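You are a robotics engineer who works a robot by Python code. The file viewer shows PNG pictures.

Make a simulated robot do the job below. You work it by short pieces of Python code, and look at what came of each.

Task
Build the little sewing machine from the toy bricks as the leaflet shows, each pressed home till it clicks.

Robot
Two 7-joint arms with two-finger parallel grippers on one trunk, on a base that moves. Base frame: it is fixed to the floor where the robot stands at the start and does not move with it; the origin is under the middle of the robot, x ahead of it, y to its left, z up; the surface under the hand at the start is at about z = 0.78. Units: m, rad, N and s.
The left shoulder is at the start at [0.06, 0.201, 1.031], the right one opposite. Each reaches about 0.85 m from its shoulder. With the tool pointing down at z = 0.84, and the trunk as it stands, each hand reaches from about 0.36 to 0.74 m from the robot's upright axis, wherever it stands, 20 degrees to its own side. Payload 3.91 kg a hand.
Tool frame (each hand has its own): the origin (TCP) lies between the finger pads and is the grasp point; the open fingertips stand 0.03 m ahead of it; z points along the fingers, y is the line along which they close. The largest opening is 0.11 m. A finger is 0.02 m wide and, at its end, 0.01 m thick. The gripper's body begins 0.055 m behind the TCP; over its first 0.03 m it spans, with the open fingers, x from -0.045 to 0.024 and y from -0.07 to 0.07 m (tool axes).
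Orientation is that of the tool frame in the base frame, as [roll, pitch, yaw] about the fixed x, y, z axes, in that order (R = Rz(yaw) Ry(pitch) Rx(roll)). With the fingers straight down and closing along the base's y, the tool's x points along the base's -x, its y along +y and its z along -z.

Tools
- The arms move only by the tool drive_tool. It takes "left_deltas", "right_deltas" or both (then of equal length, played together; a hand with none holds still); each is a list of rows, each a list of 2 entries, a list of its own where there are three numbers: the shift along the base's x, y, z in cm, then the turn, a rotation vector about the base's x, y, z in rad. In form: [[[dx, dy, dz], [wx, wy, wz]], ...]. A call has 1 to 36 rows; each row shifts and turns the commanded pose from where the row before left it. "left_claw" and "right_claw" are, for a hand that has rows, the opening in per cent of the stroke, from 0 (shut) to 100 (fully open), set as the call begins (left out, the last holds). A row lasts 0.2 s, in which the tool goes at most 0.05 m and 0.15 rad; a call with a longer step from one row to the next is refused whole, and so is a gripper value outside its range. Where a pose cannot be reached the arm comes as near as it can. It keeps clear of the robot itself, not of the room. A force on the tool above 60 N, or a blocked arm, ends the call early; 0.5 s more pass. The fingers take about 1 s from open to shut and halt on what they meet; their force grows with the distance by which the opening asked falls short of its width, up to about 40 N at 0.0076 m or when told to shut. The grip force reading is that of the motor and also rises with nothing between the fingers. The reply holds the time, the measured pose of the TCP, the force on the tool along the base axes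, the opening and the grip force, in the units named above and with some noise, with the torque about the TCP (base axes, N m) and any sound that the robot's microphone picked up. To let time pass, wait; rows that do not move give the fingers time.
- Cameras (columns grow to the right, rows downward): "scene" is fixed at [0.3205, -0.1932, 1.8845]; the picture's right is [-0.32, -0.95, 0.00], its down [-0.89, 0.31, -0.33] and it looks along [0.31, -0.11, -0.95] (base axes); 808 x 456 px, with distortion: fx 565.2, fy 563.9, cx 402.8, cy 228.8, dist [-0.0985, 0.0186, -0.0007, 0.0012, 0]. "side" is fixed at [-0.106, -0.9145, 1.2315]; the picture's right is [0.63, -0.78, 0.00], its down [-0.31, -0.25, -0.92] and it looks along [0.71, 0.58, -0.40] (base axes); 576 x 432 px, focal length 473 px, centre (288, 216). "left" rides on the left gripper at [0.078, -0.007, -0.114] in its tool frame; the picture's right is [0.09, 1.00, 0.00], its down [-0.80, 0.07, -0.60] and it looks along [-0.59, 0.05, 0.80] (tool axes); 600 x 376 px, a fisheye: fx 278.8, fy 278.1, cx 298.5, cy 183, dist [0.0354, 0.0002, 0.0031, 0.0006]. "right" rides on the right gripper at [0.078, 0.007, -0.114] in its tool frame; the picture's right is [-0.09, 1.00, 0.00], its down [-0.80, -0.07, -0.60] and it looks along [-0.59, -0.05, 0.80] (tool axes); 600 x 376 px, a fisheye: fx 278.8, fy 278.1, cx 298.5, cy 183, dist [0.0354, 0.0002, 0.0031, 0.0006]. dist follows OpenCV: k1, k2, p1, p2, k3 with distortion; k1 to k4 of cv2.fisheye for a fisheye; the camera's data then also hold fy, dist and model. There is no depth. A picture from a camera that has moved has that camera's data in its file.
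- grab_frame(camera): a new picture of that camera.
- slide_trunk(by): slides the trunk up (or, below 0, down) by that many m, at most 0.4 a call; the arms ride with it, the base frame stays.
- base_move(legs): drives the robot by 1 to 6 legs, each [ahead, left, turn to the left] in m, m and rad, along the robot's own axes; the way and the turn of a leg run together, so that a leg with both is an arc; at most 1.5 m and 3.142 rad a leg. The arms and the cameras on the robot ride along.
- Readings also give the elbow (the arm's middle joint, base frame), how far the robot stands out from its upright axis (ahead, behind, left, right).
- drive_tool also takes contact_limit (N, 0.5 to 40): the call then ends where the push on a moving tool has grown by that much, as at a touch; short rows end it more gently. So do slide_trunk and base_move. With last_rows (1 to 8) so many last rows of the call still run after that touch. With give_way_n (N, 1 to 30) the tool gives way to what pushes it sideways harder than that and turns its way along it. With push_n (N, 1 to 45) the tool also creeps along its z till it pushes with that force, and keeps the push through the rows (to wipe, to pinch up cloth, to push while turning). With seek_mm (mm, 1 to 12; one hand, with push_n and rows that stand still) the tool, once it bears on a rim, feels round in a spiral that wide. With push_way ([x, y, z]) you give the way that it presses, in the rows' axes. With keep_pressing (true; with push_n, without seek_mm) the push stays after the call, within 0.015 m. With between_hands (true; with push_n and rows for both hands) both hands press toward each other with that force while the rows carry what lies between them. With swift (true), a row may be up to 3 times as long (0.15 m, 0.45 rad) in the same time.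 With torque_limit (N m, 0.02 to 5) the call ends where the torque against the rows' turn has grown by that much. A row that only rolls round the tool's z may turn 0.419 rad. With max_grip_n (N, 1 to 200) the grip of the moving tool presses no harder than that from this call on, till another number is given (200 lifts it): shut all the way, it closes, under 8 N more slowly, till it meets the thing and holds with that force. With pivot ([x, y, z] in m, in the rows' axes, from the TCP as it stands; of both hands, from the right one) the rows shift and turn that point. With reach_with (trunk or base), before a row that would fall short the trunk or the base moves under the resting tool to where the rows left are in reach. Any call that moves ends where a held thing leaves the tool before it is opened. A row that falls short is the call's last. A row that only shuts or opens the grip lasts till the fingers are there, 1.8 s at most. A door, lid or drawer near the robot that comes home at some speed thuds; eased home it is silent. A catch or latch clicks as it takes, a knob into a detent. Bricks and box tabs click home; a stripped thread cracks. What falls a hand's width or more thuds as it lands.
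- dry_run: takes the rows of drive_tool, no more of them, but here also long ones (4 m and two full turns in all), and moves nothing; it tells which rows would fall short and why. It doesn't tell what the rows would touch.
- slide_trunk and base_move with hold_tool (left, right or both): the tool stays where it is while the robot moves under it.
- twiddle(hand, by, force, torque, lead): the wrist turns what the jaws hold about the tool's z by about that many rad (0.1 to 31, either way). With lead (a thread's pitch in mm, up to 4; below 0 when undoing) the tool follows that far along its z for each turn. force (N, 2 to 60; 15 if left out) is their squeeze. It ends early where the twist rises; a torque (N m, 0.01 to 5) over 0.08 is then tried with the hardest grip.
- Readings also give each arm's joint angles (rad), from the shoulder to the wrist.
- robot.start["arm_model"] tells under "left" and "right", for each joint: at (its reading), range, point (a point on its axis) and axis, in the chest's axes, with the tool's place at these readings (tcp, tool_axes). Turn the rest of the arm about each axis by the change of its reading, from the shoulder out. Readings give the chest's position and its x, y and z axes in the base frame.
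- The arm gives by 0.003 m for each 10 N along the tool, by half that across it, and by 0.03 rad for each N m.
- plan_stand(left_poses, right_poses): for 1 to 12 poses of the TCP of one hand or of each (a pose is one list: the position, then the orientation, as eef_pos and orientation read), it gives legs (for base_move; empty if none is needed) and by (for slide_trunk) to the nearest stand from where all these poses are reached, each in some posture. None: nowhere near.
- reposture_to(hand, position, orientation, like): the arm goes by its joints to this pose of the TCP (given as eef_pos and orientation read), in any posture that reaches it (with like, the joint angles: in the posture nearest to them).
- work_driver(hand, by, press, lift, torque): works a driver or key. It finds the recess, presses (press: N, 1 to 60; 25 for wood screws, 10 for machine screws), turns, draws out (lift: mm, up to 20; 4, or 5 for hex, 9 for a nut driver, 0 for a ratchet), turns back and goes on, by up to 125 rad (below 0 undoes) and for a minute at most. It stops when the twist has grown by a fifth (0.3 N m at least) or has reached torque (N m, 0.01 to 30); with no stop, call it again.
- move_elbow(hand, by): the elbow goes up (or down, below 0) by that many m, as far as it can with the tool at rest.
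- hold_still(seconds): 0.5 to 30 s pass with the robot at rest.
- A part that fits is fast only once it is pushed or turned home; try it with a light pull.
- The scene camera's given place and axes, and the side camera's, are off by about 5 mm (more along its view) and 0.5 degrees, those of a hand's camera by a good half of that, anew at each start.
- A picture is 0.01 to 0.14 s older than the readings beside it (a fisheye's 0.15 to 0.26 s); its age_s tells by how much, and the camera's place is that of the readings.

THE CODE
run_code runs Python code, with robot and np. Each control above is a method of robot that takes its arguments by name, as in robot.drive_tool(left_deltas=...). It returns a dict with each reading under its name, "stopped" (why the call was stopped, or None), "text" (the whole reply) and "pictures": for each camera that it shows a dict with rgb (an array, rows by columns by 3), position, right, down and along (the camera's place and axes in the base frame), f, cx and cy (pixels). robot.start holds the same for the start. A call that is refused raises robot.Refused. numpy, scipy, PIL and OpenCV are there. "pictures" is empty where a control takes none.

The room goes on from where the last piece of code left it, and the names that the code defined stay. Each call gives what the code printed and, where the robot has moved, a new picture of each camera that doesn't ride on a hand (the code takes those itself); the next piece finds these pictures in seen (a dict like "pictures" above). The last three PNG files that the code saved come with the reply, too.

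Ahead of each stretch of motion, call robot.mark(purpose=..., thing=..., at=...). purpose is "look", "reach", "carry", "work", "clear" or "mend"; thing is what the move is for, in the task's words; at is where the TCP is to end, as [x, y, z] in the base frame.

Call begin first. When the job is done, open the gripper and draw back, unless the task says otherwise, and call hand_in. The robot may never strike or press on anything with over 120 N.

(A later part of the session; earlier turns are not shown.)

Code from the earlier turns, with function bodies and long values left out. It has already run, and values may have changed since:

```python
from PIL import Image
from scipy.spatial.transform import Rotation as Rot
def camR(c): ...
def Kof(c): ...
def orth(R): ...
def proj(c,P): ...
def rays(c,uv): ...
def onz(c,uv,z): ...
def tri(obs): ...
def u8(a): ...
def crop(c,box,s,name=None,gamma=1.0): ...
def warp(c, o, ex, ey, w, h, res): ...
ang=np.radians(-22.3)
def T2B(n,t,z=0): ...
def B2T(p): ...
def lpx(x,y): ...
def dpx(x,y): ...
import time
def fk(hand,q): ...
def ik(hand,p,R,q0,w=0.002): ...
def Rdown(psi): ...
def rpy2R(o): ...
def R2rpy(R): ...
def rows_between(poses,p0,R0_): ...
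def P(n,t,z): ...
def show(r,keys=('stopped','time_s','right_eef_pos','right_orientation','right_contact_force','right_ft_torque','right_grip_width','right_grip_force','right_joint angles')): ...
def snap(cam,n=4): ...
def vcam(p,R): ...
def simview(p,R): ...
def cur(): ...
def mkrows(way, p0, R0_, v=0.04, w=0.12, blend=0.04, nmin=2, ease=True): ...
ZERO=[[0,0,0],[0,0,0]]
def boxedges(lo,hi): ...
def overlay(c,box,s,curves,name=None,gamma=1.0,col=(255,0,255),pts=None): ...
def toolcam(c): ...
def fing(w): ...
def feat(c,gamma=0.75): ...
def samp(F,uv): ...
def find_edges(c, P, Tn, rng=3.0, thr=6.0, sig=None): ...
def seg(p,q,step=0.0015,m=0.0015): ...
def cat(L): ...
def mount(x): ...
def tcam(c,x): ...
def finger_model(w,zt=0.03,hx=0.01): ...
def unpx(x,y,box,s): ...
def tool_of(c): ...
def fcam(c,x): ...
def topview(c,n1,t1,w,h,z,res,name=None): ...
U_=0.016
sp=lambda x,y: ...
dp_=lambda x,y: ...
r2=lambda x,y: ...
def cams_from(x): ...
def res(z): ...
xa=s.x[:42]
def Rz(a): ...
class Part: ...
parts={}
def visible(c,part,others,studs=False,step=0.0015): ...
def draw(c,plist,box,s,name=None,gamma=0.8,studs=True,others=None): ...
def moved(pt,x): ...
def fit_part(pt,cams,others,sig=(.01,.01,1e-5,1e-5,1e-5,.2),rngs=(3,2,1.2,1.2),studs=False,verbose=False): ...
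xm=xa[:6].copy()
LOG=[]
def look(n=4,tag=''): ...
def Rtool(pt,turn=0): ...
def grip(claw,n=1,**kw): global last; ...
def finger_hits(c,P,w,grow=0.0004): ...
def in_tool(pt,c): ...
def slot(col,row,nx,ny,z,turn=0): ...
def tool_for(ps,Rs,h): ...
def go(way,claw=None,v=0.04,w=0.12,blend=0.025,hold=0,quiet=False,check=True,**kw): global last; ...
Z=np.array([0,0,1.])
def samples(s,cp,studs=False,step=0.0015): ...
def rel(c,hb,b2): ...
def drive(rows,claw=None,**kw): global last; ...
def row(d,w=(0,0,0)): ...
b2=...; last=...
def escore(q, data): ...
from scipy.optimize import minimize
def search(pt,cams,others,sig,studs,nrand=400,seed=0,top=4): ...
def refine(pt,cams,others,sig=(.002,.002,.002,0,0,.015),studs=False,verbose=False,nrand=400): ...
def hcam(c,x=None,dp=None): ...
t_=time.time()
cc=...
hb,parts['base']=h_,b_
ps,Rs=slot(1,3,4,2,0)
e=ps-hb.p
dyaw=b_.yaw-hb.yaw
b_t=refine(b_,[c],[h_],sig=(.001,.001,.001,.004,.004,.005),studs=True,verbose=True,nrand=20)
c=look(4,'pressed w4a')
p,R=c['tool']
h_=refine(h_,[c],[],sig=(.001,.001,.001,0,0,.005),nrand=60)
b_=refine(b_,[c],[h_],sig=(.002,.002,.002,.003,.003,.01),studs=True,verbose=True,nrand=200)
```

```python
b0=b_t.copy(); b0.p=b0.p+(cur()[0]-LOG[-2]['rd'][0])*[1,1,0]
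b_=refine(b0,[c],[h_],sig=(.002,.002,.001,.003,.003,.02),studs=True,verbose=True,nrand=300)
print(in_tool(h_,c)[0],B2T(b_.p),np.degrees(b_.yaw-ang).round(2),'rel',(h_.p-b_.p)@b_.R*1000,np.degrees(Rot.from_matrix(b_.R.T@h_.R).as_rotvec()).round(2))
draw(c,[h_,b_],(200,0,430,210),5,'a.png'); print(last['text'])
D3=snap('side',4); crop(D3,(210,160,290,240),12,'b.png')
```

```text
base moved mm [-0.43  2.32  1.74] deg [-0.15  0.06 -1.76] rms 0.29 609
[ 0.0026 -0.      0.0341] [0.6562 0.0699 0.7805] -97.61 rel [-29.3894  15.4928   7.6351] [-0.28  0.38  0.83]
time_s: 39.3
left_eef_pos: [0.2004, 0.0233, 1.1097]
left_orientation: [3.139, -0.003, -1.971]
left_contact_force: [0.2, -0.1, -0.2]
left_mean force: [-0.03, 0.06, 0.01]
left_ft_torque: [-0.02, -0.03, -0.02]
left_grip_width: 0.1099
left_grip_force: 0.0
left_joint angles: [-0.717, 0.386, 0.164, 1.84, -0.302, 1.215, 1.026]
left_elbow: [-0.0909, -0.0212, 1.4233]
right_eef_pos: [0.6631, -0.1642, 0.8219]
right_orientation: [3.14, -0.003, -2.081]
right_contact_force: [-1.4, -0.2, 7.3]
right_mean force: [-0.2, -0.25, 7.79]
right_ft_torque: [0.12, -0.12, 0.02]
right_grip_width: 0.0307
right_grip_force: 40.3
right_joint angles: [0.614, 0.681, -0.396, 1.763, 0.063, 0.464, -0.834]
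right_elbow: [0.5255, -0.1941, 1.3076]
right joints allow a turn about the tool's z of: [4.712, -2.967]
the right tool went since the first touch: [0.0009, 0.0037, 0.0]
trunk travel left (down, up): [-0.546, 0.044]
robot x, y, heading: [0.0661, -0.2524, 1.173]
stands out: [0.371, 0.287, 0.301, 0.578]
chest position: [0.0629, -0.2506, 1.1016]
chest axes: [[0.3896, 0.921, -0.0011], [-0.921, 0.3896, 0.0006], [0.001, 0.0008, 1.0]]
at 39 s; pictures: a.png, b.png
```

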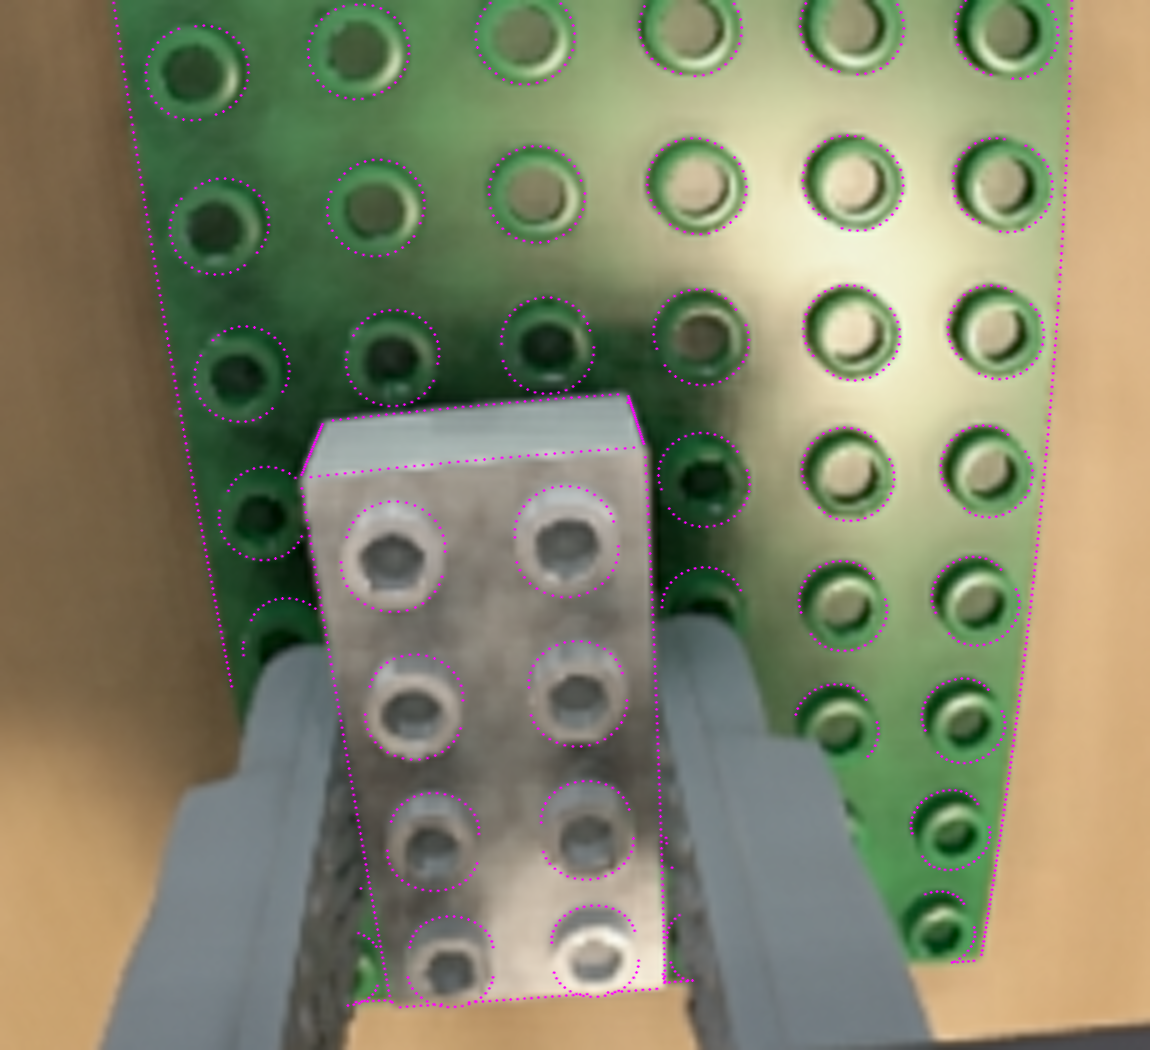

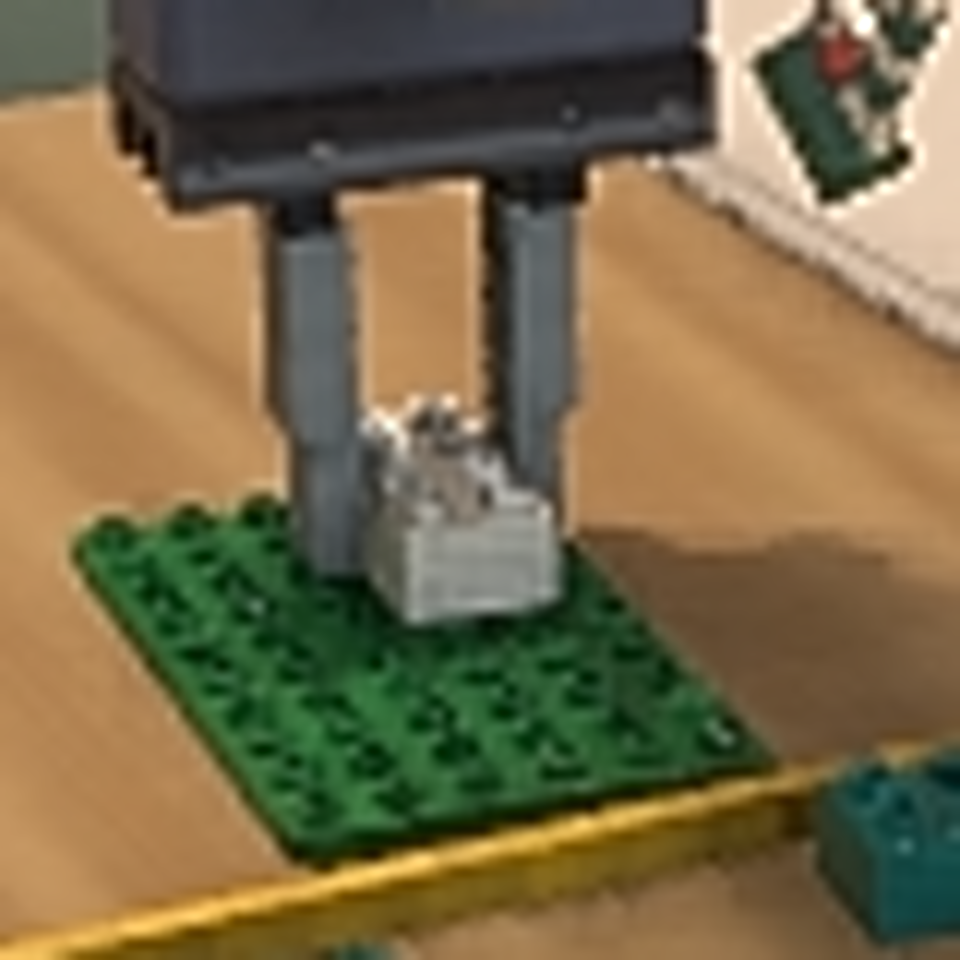

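```python
parts['base']=b_; hb=h_
c0=hcam(LOG[0]); L_=[]
for k in ('t4a','blue','otile','w3a'):
    q=refine(parts[k],[c0],list(parts.values()),sig=(.003,.003,.003,0,0,.02),verbose=True,nrand=200); L_.append(q); print(q.p)
draw(c0,L_,(0,0,130,190),8,'a.png')
crop(c0,(0,0,130,190),8,'b.png',0.7)
crop(c,(330,20,430,200),8,'c.png',0.7)
```

```text
t4a moved mm [ 3.71  2.92 -4.26] deg [-0.   -0.   -0.34] rms 0.15 107
[ 0.6053 -0.5478  0.7731]
blue moved mm [ 0.27  2.82 -2.32] deg [-0.   -0.    1.29] rms 0.19 145
[ 0.6138 -0.4654  0.7754]
otile moved mm [ 1.39  3.14 -2.41] deg [-0.   -0.   -0.58] rms 0.29 129
[ 0.6831 -0.4416  0.7745]
w3a moved mm [ 2.3   3.61 -2.44] deg [-0.   -0.    0.18] rms 0.29 134
[ 0.7589 -0.4819  0.7747]
at 39 s; pictures: a.png, b.png, c.png
```

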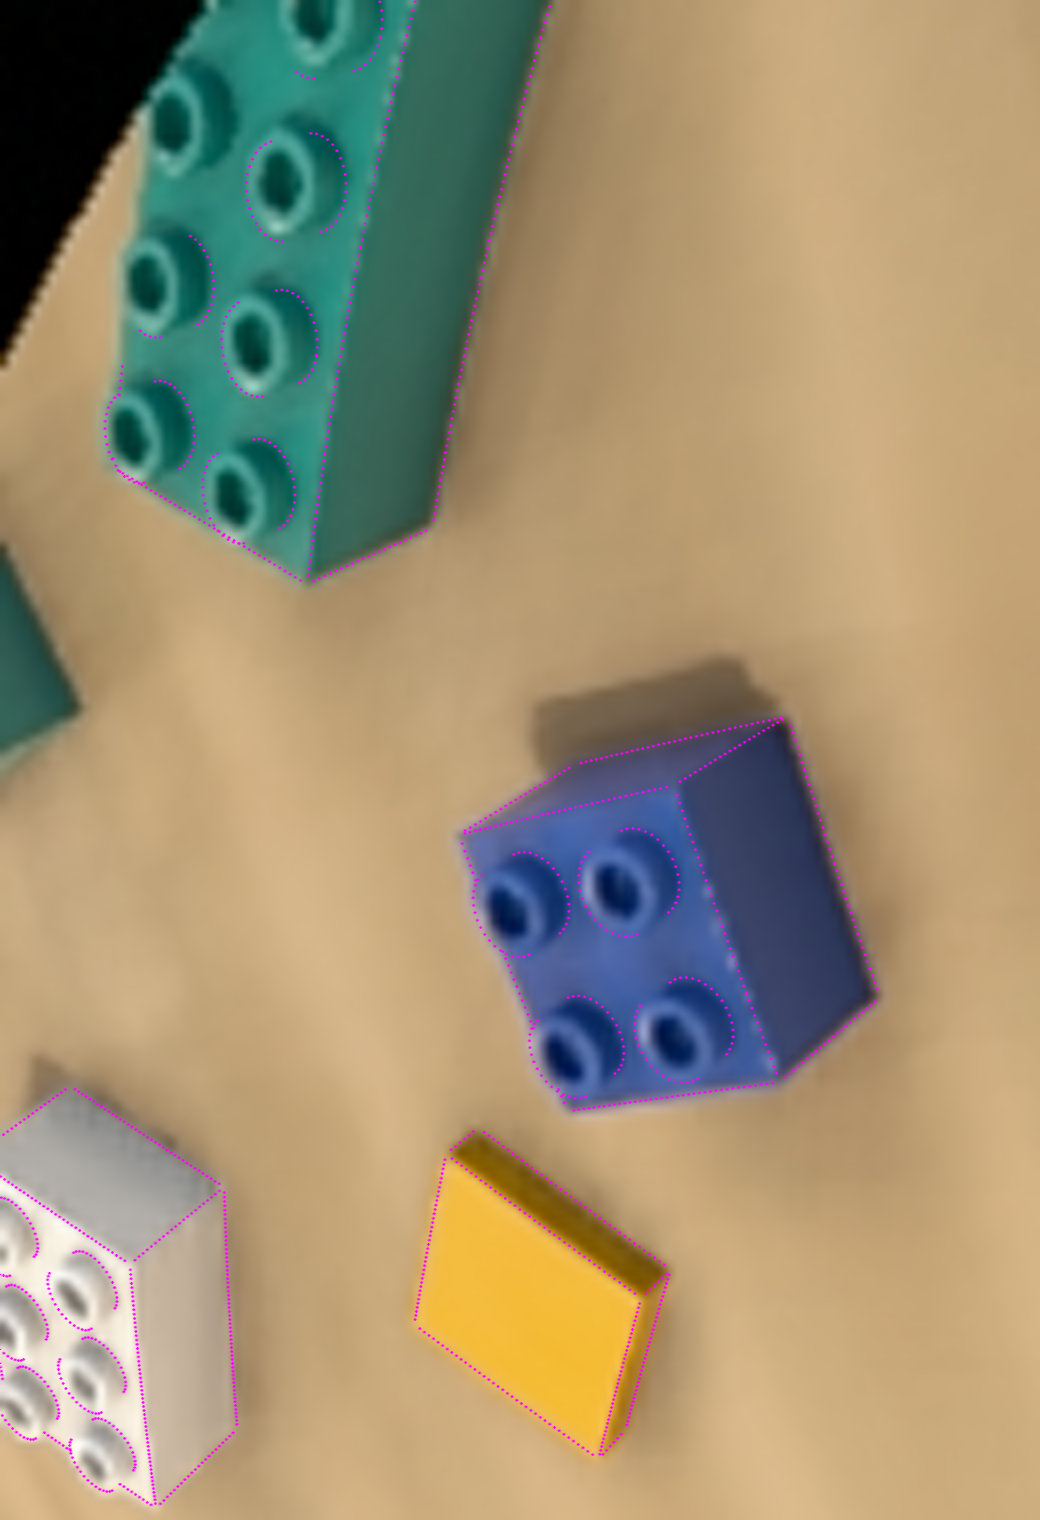

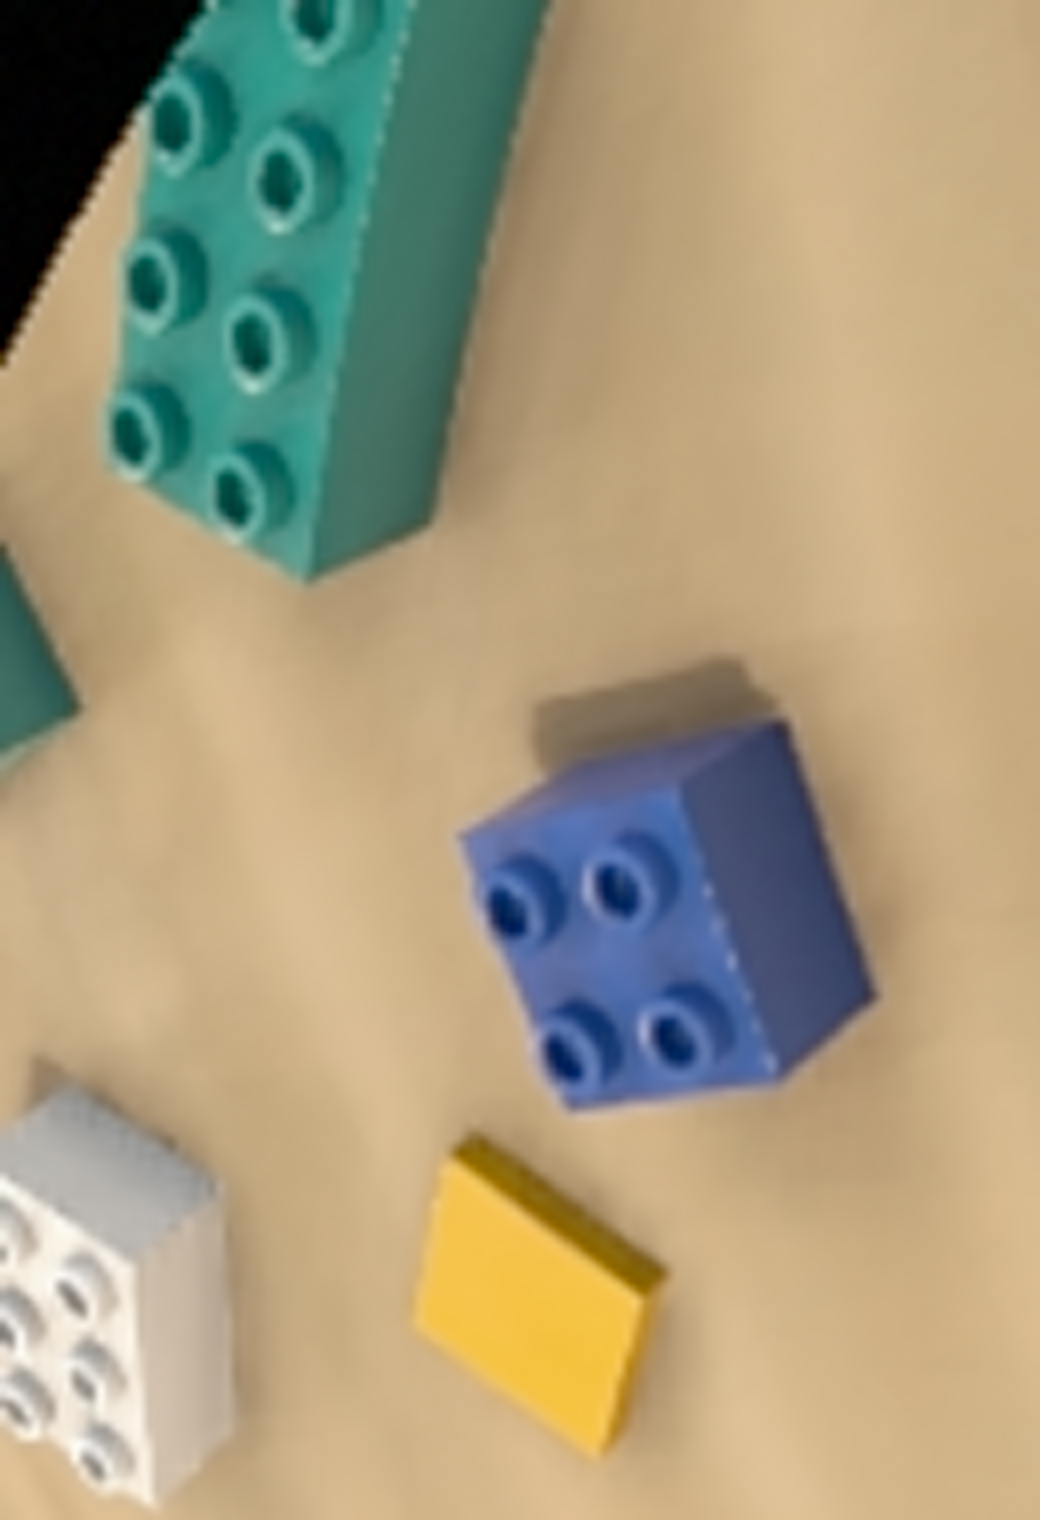

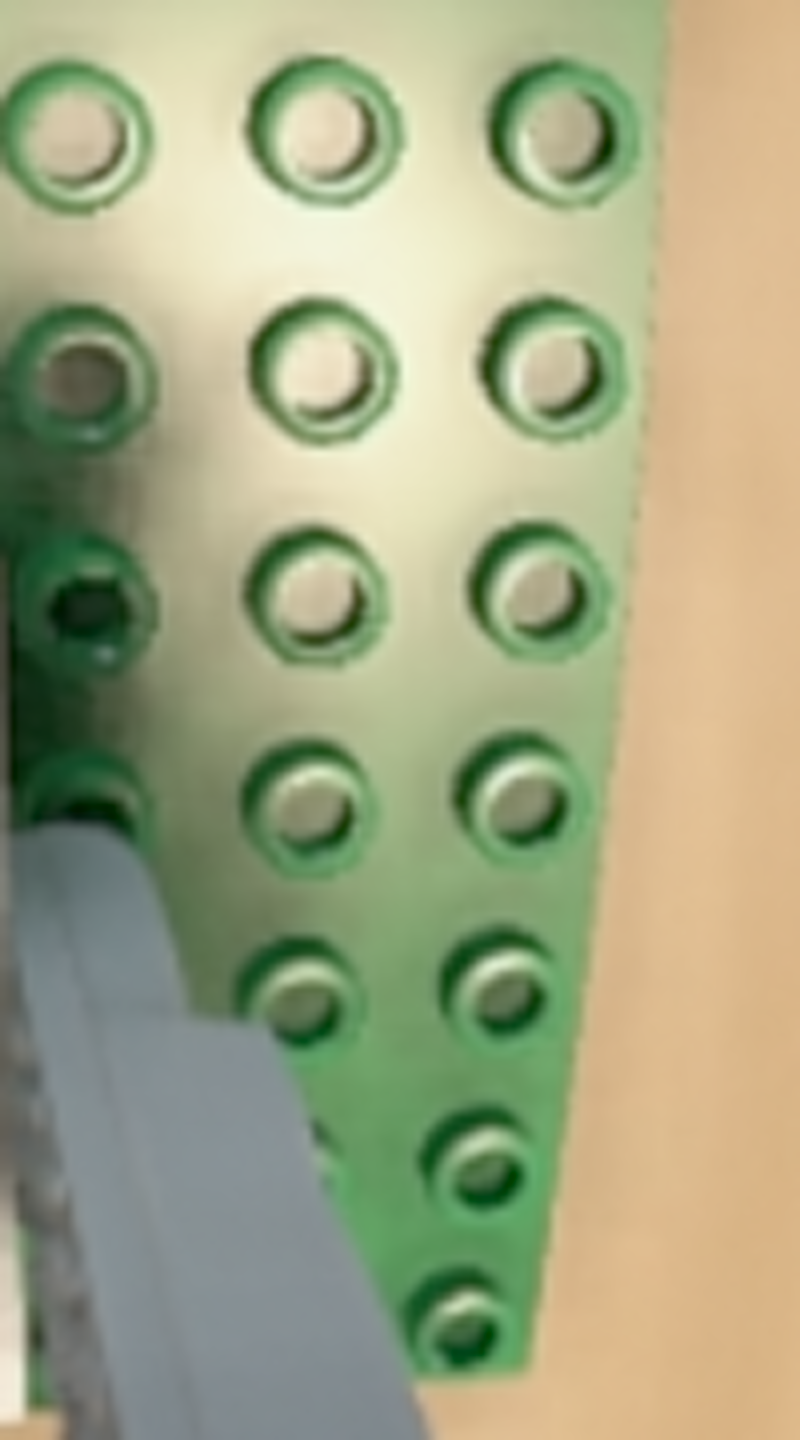

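```python
HS=0.0046
built=[]   # (Part in base-plate coordinates)
def world(pt,b=None):
    b=b or parts['base']; q=pt.copy(); q.p=b.W(pt.p); q.R=b.R@pt.R; return q
class Asm:
    # the base plate with everything built on it, as one rigid model
    def __init__(s,b,items): s.name='asm'; s.kind='asm'; s.p=b.p.copy(); s.R=b.R.copy(); s.items=items; s.b=b
    def copy(s): q=Asm(s.b,s.items); q.p=s.p.copy(); q.R=s.R.copy(); return q
    def W(s,P): return np.array(P)@s.R.T+s.p
    @property
    def yaw(s): return np.arctan2(s.R[1,0],s.R[0,0])
    def members(s):
        b=s.b.copy(); b.p=np.zeros(3); b.R=np.eye(3); return [b]+list(s.items)
    def samples(s,cp,studs=False,step=0.0015):
        cl=(cp-s.p)@s.R; L=[]
        for m in s.members():
            P_,T_=m.samples(cl,studs,step); L.append((m.W(P_),T_@m.R.T))
        return cat(L)
    def hits(s,P,cp,grow=-0.0002,studs=True):
        Pl=(P-s.p)@s.R; cl=(cp-s.p)@s.R; hit=np.zeros(len(P),bool)
        for m in s.members():
            k=np.where(~hit)[0]; hit[k]|=m.hits(Pl[k],cl,grow,studs)
        return hit
HELD={}
def heldpart(c):
    p,R=c['tool']; h=HELD['part'].copy(); h.p=p+R@HELD['t']; h.R=R@HELD['R']; return h
def target():
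    b=parts['base']; t=HELD['slot']; return b.W(t.p),b.R@t.R
def mkslot(name,col,row,z,turn=0):
    q=parts[name].copy(); q.p=np.array([(col+q.nx/2-5)*U_,(row+q.ny/2-3)*U_,parts['base'].h+z]); q.R=Rz(turn); return q
def measure(tag='',sig=(.0015,.0015,.0015,.003,.003,.008),hsig=(.0004,.0004,.0004,0,0,.004),pic='a.png',nrand=120,box=(170,0,430,215),s=5,new=True):
    if new: look(4,tag); LOG[-1]['held']=True
    c=hcam(LOG[-1]); h=heldpart(c)
    if hsig is not None:
        h=refine(h,[c],[],sig=hsig,nrand=40); HELD['t'],HELD['R']=in_tool(h,c)
    A=refine(Asm(parts['base'],built),[c],[h],sig=sig,studs=True,nrand=nrand)
    b=parts['base']; b.p=A.p.copy(); b.R=A.R.copy()
    ps,Rs=target(); e=(h.p-ps)@b.R; w=Rot.from_matrix(h.R@Rs.T).as_rotvec()@b.R
    if h.kind=='round': w=np.cross(b.R[:,2],h.R[:,2])@b.R
    print('%s: off mm %s deg %s | held %s rms %.2f | base %s yaw %.2f rms %.2f n %d'%(tag,(e*1000).round(2),np.degrees(w).round(2),(HELD['t']*1000).round(2),getattr(h,'rms',0),B2T(b.p),np.degrees(b.yaw-ang),A.rms,A.N))
    if pic: draw(c,[h,A],box,s,pic)
    HELD.update(e=e,w=w,h=h,c=c); return e,w
def corr_rows(dz,tilt=True,n=1):
    # rows that cancel the measured offset, turning about the held part's bottom, and go dz along the plate's normal
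    b=parts['base']; e=HELD['e']; w=HELD['w'].copy()
    if not tilt: w[:2]=0
    W=-b.R@w; arm=HELD['c']['tool'][0]-HELD['h'].p
    d=b.R@np.array([-e[0],-e[1],dz])+np.cross(W,arm)
    return [row(d/n,W/n)]*n
p,R=c['tool']; HELD.update(part=parts['w4a'],t=R.T@(hb.p-p),R=R.T@hb.R,slot=mkslot('w4a',1,3,0))
measure('now',new=False,pic=None)
robot.mark(purpose='mend',thing='white 2x4 brick',at=(cur()[0]-parts['base'].R@HELD['e']).tolist())
drive([row([0,0,0.0045])]+corr_rows(-0.0005)+[ZERO]*3)
measure('lifted')
```

```text
now: off mm [ 2.6  -0.51  4.45] deg [-0.27  0.36  0.83] | held [ 2.59 -0.02 34.07] rms 0.30 | base [0.6562 0.0699 0.7804] yaw -97.61 rms 0.29 n 609
stopped None | time_s 40.3 | eef_pos [0.6656, -0.1648, 0.8225] | orientation [3.14, -0.014, -2.077] | contact_force [-0.2, 0.7, -0.2] | ft_torque [0.02, 0.0, 0.0] | grip_width 0.0307 | grip_force 39.8 | joint angles [0.604, 0.684, -0.405, 1.751, 0.054, 0.482, -0.827]
   >> right joints allow a turn about the tool's z of: [4.712, -2.967]
   moved mm [2.5 0.4 0.6]
lifted: off mm [1.22 1.34 5.46] deg [-0.2  -0.64 -0.37] | held [ 2.64 -0.01 34.04] rms 0.29 | base [0.6574 0.0682 0.7799] yaw -96.15 rms 0.29 n 591
at 40 s; pictures: scene, side, a.png
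```

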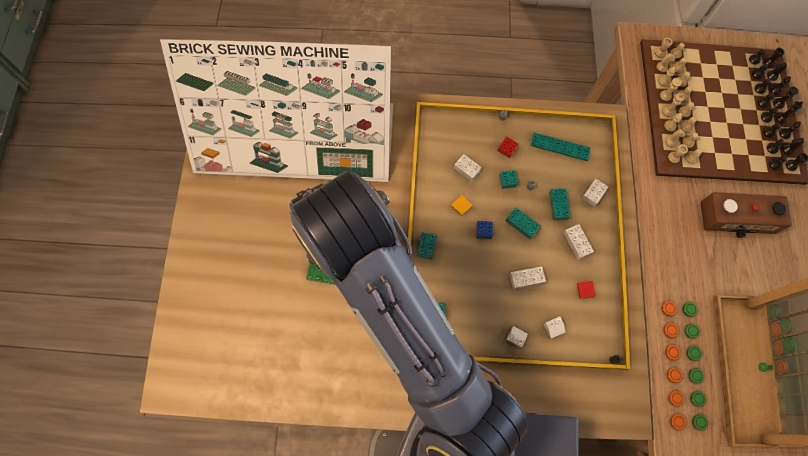

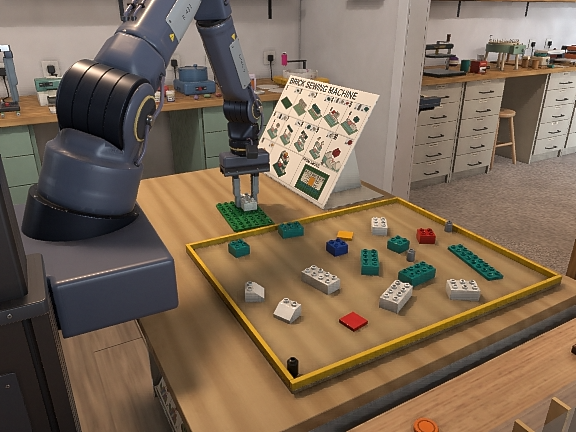

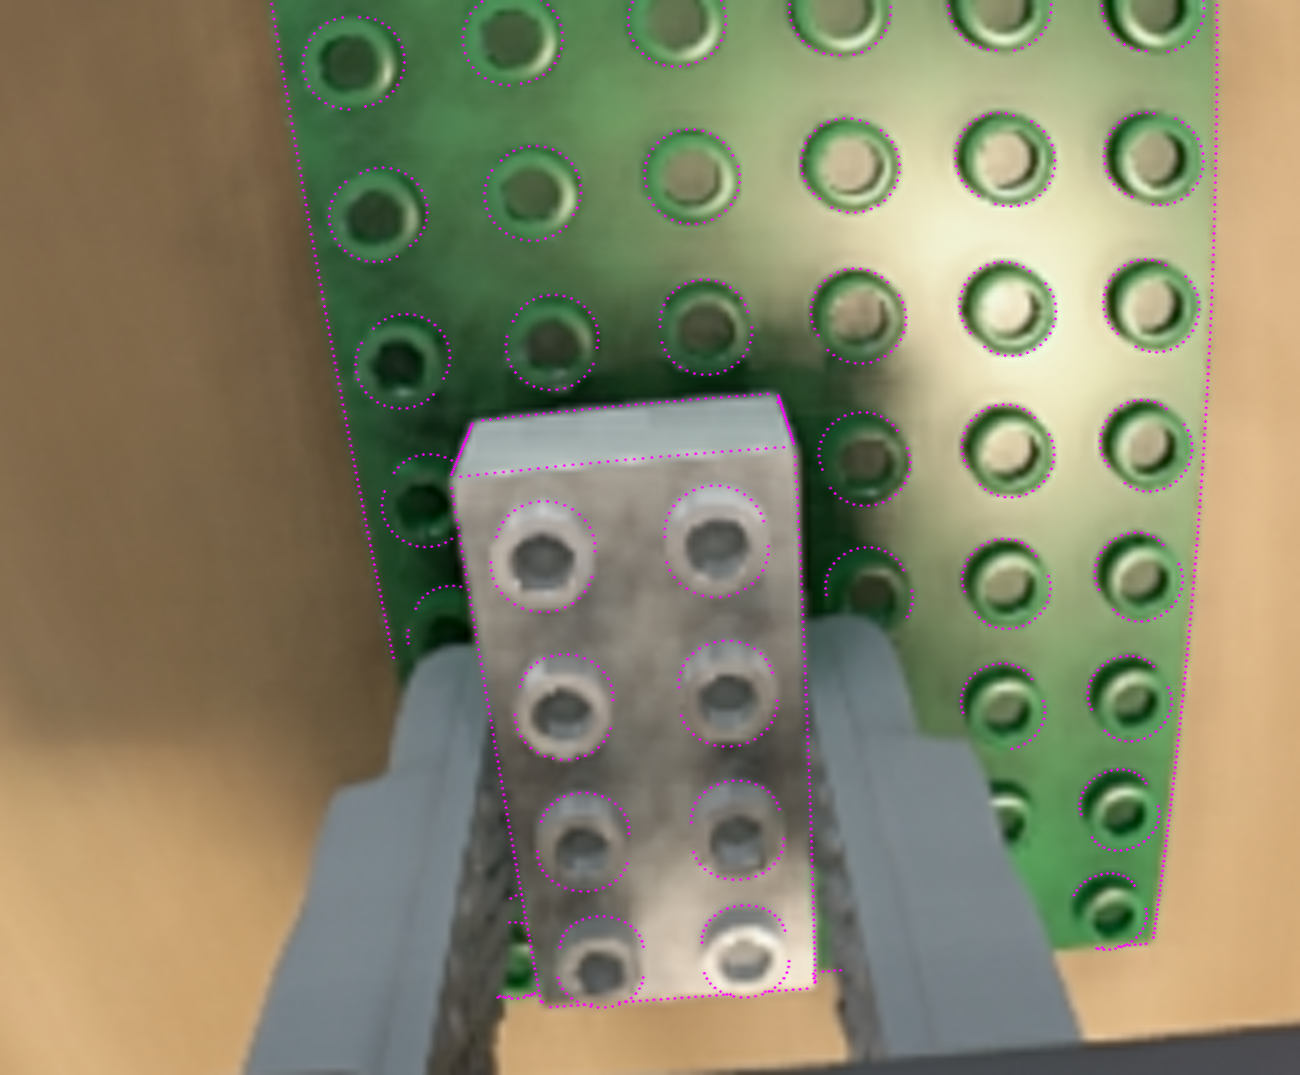

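```python
HELD['w'][1]*=0.7
drive(corr_rows(0.0002)+[ZERO]*3)
measure('aligned',pic=None)
```

```text
stopped None | time_s 41.2 | eef_pos [0.6646, -0.1607, 0.8237] | orientation [-3.139, -0.008, -2.076] | contact_force [-0.2, 0.1, 0.1] | ft_torque [0.0, -0.02, 0.03] | grip_width 0.0307 | grip_force 40.3 | joint angles [0.599, 0.679, -0.405, 1.759, 0.056, 0.466, -0.824]
   >> right joints allow a turn about the tool's z of: [4.712, -2.967]
   moved mm [-2.5  3.4  1.2]
aligned: off mm [-0.74  0.03  6.67] deg [ 0.29 -0.05 -0.34] | held [ 2.62  0.   34.05] rms 0.29 | base [0.6561 0.0697 0.7801] yaw -96.08 rms 0.32 n 589
at 41 s; pictures: scene, side
```

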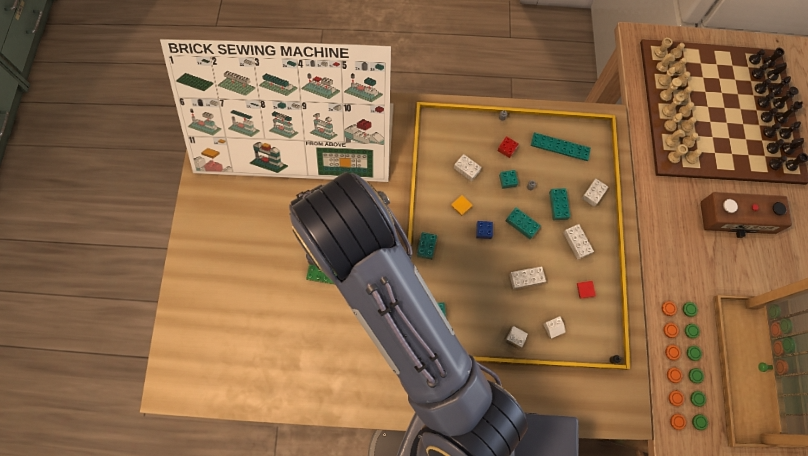

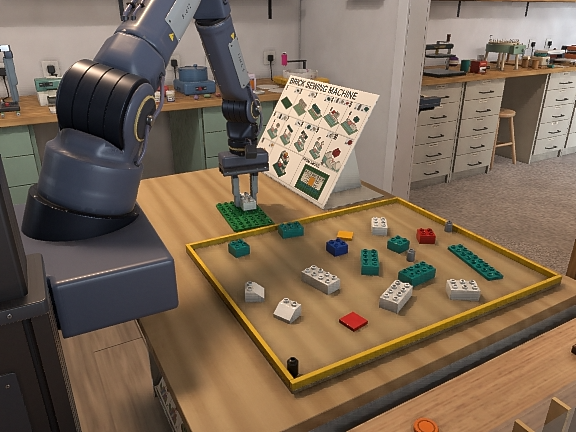

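```python
HELD['e'][0]*=0.8
robot.mark(purpose='work',thing='white 2x4 brick',at=(cur()[0]-Z*0.0067).tolist())
drive(corr_rows(-0.001,tilt=False)+[row([0,0,-0.001])]*8,contact_limit=5)
measure('touch',pic=None)
```

```text
stopped stopped in row 5 (right hand): the force on the tool changed by as much as was asked; the commanded pose now lies on the row's line, as far along as the tool got | time_s 42.7 | eef_pos [0.6644, -0.1625, 0.8207] | orientation [-3.141, -0.004, -2.069] | contact_force [-0.3, 1.5, -0.3] | ft_torque [0.01, 0.01, 0.01] | grip_width 0.0307 | grip_force 39.7 | joint angles [0.604, 0.684, -0.4, 1.759, 0.052, 0.463, -0.831]
   >> right joints allow a turn about the tool's z of: [4.712, -2.967]
   >> stopped in row 5 (right hand): the force on the tool changed by as much as was asked; the commanded pose now lies on the row's line, as far along as the tool got
   moved mm [ 0.5 -1.7 -3. ]
touch: off mm [-0.22 -0.07  4.03] deg [ 0.06 -0.11  0.18] | held [ 2.62  0.   34.07] rms 0.25 | base [0.6567 0.0687 0.7795] yaw -96.23 rms 0.30 n 584
at 43 s; pictures: scene, side
```

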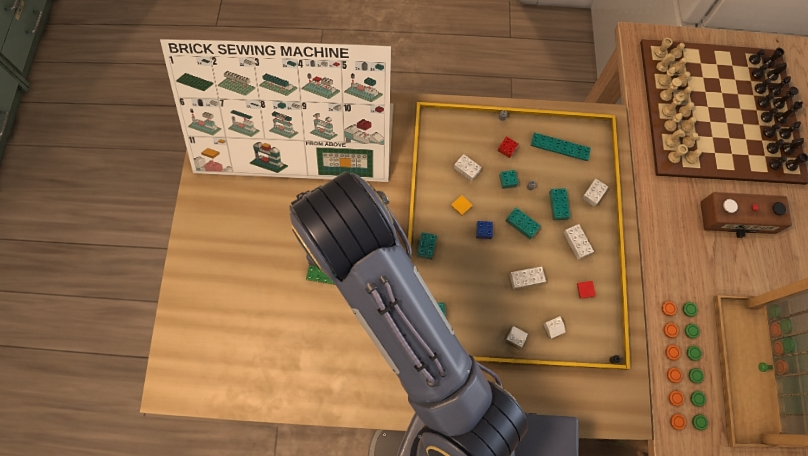

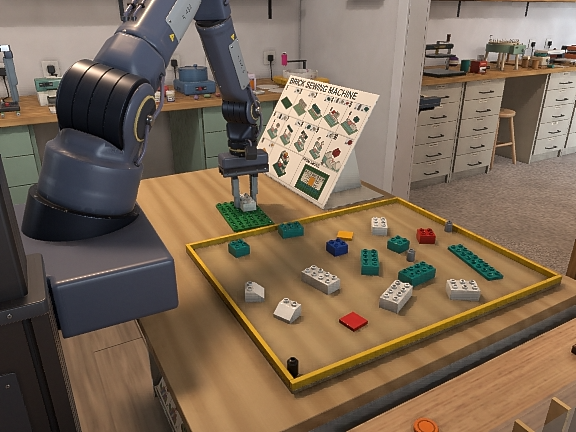

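```python
drive([row([0,0,-0.002])]*8,contact_limit=30)
measure('pressed',sig=(.001,.001,.0025,.003,.003,.005),hsig=(.001,.0005,.001,0,0,.004))
```

```text
stopped stopped in row 8 (right hand): the force on the tool changed by as much as was asked; the commanded pose now lies on the row's line, as far along as the tool got | time_s 45.0 | eef_pos [0.6647, -0.1613, 0.8209] | orientation [3.141, 0.0, -2.069] | contact_force [1.4, 1.5, 3.3] | ft_torque [0.01, 0.0, 0.02] | grip_width 0.0307 | grip_force 40.1 | joint angles [0.614, 0.682, -0.389, 1.754, 0.054, 0.464, -0.836]
   >> right joints allow a turn about the tool's z of: [4.712, -2.967]
   >> stopped in row 8 (right hand): the force on the tool changed by as much as was asked; the commanded pose now lies on the row's line, as far along as the tool got
   moved mm [-0.2  1.2  0.2]
pressed: off mm [-0.27 -0.04  3.85] deg [-0.01  0.18  0.21] | held [ 2.57  0.01 34.11] rms 0.29 | base [0.6565 0.0701 0.7799] yaw -96.25 rms 0.31 n 585
at 45 s; pictures: scene, side, a.png
```

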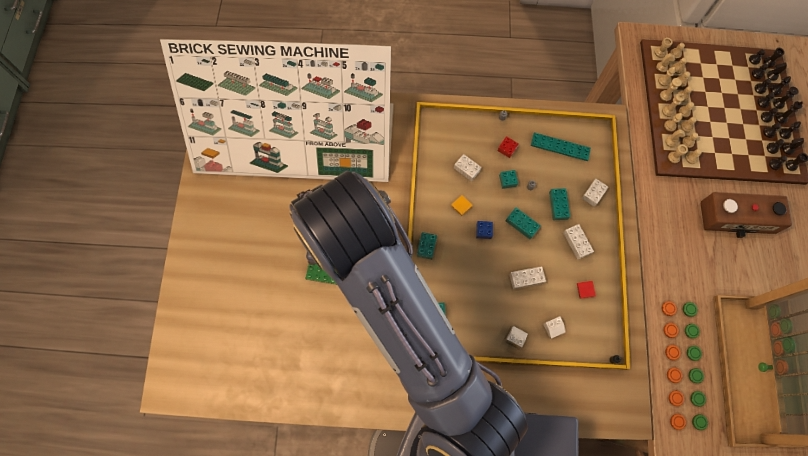

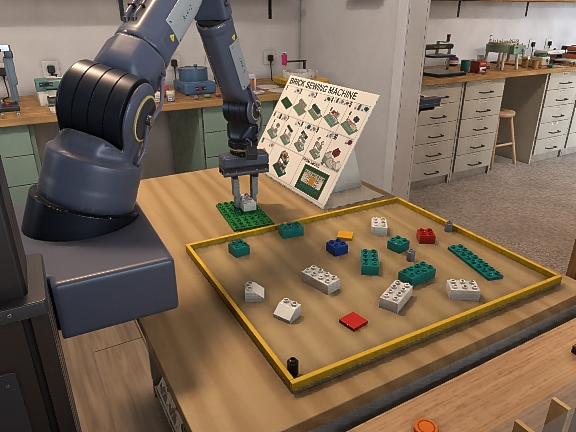

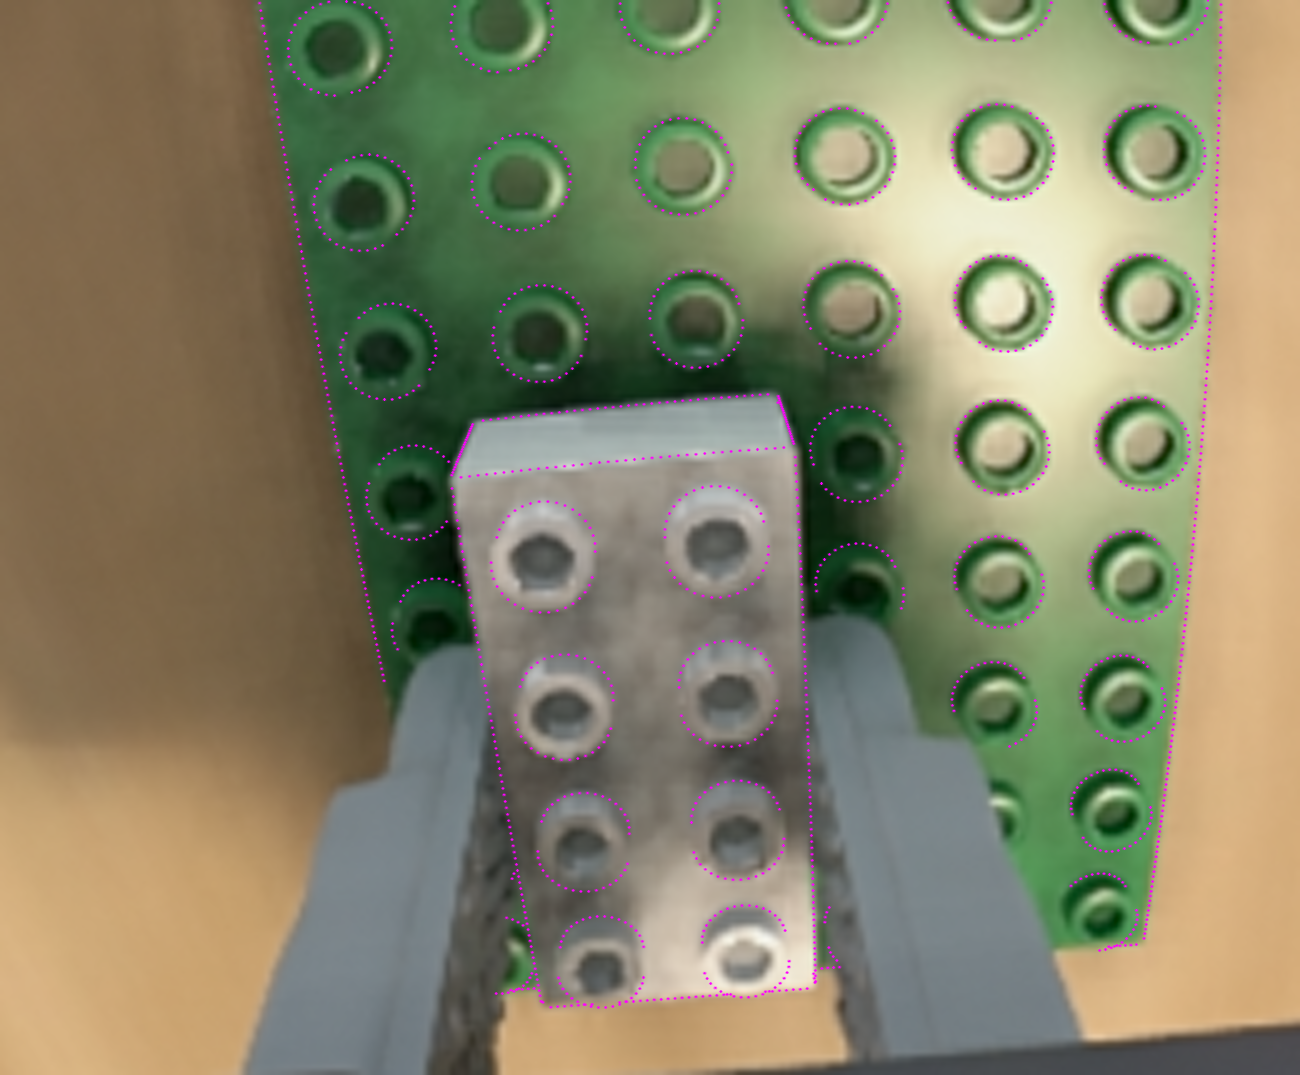

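```python
drive([ZERO]*6,push_n=44); print([l for l in last['text'].split('\n') if 'mean' in l])
measure('pressed',sig=(.001,.001,.0025,.003,.003,.005),hsig=(.001,.0005,.001,0,0,.004))
D3=snap('side',4); crop(D3,(210,160,290,240),12,'b.png')
```

```text
stopped None | time_s 46.3 | eef_pos [0.6646, -0.1614, 0.8209] | orientation [3.141, 0.001, -2.069] | contact_force [-1.9, 0.8, 44.5] | ft_torque [-0.08, 0.31, 0.03] | grip_width 0.0307 | grip_force 39.8 | joint angles [0.621, 0.691, -0.382, 1.744, 0.056, 0.468, -0.84]
   >> right joints allow a turn about the tool's z of: [4.712, -2.967]
   moved mm [-0.1 -0.1  0. ]
['left_mean force: [-0.13, -0.23, -0.03]', 'right_mean force: [-0.87, 0.37, 32.51]']
pressed: off mm [-0.28 -0.01  3.75] deg [-0.05  0.33  0.18] | held [ 2.54  0.   34.22] rms 0.30 | base [0.6564 0.07   0.7799] yaw -96.25 rms 0.31 n 590
at 46 s; pictures: scene, side, a.png, b.png
```

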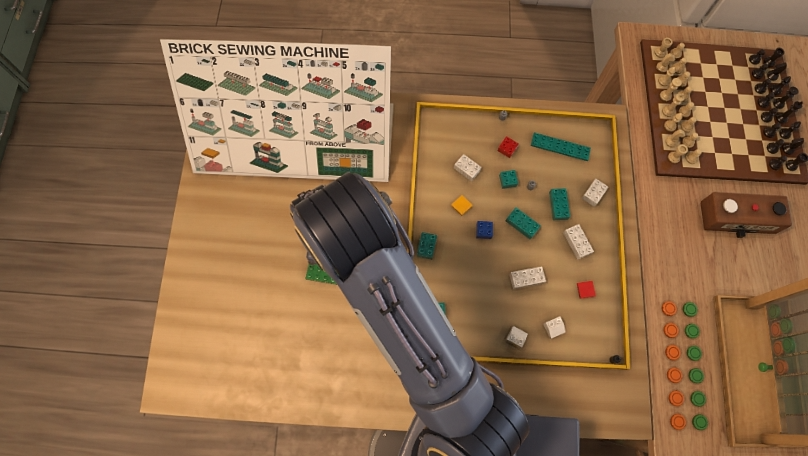

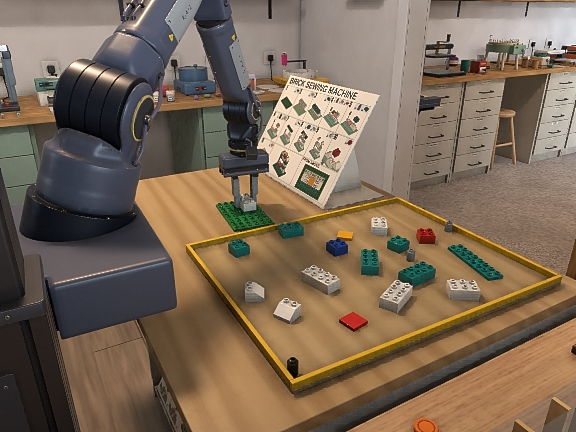

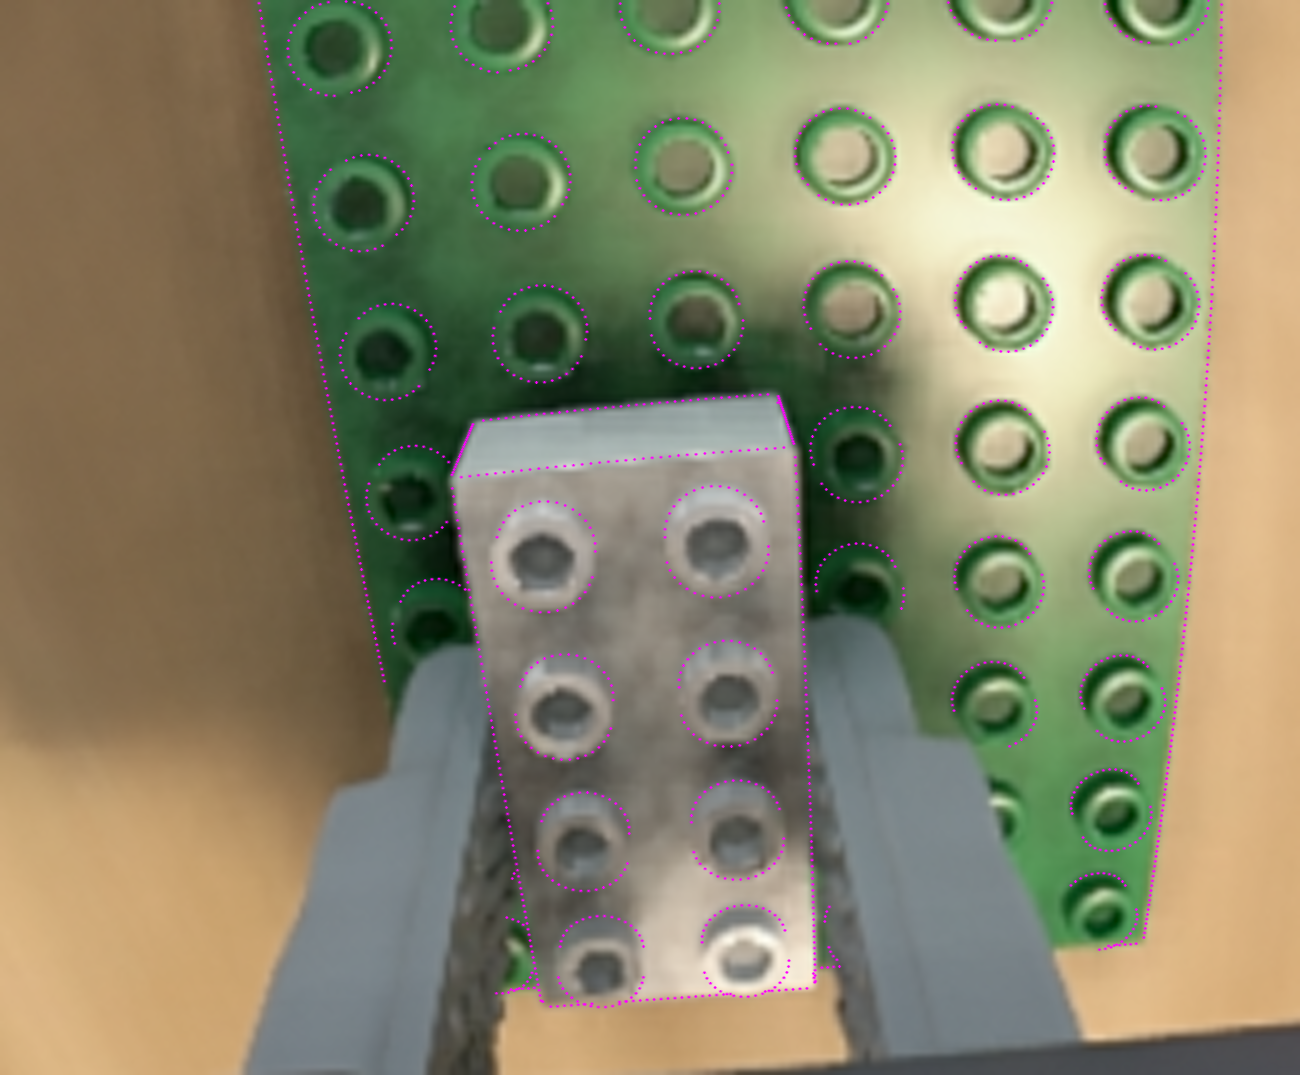

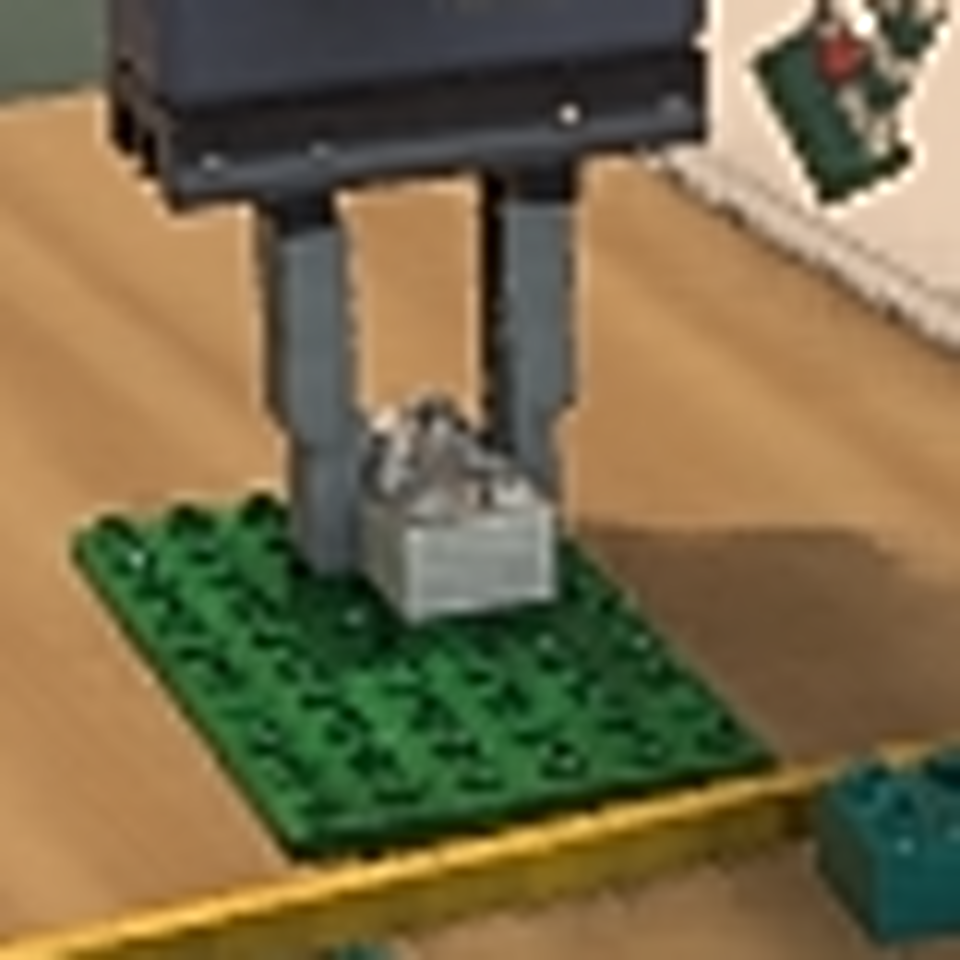

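```python
D3=snap('side',10); c=HELD['c']; h=HELD['h']; A=Asm(parts['base'],built)
Dc=fcam(D3,xa[12:18])
# shift the side camera so that brick and plate match
def dscore(x):
    cc=fcam(D3,xa[12:18]+np.r_[0,0,0,x[0],x[1],x[2]]); Pl,Tl=vis_; return -escore(h,[(cc,Pl,Tl)])
Pl,Tl=visible(Dc,h,[]); k=Pl[:,0]>0.015; vis_=(Pl[k],Tl[k])
best=min(((dscore(Dc['right']*a+Dc['down']*b),a,b) for a in np.arange(-.008,.008,.0004) for b in np.arange(-.008,.008,.0004))); print(best)
Dc=fcam(D3,xa[12:18]+np.r_[0,0,0,Dc['right']*best[1]+Dc['down']*best[2]])
p,R=c['tool']
cur_=[e@R.T+p for e in boxedges((-.01,.0159,-0.05),(.01,.0259,.03))]+[h.W(e) for e in boxedges((-h.a,-h.b,0),(h.a,h.b,h.h))]
a=overlay(Dc,(225,180,265,220),20,cur_,gamma=0.6); b=crop(Dc,(225,180,265,220),20,None,0.6)
Image.fromarray(np.hstack([a,b])).save('a.png')
overlay(c,(225,100,375,220),9,[e@R.T+p for e in fing(0.0318)],'b.png',0.7)
```

```text
(np.float32(-7.676953), np.float64(0.004000000000000005), np.float64(-0.0019999999999999974))
at 46 s; pictures: a.png, b.png
```

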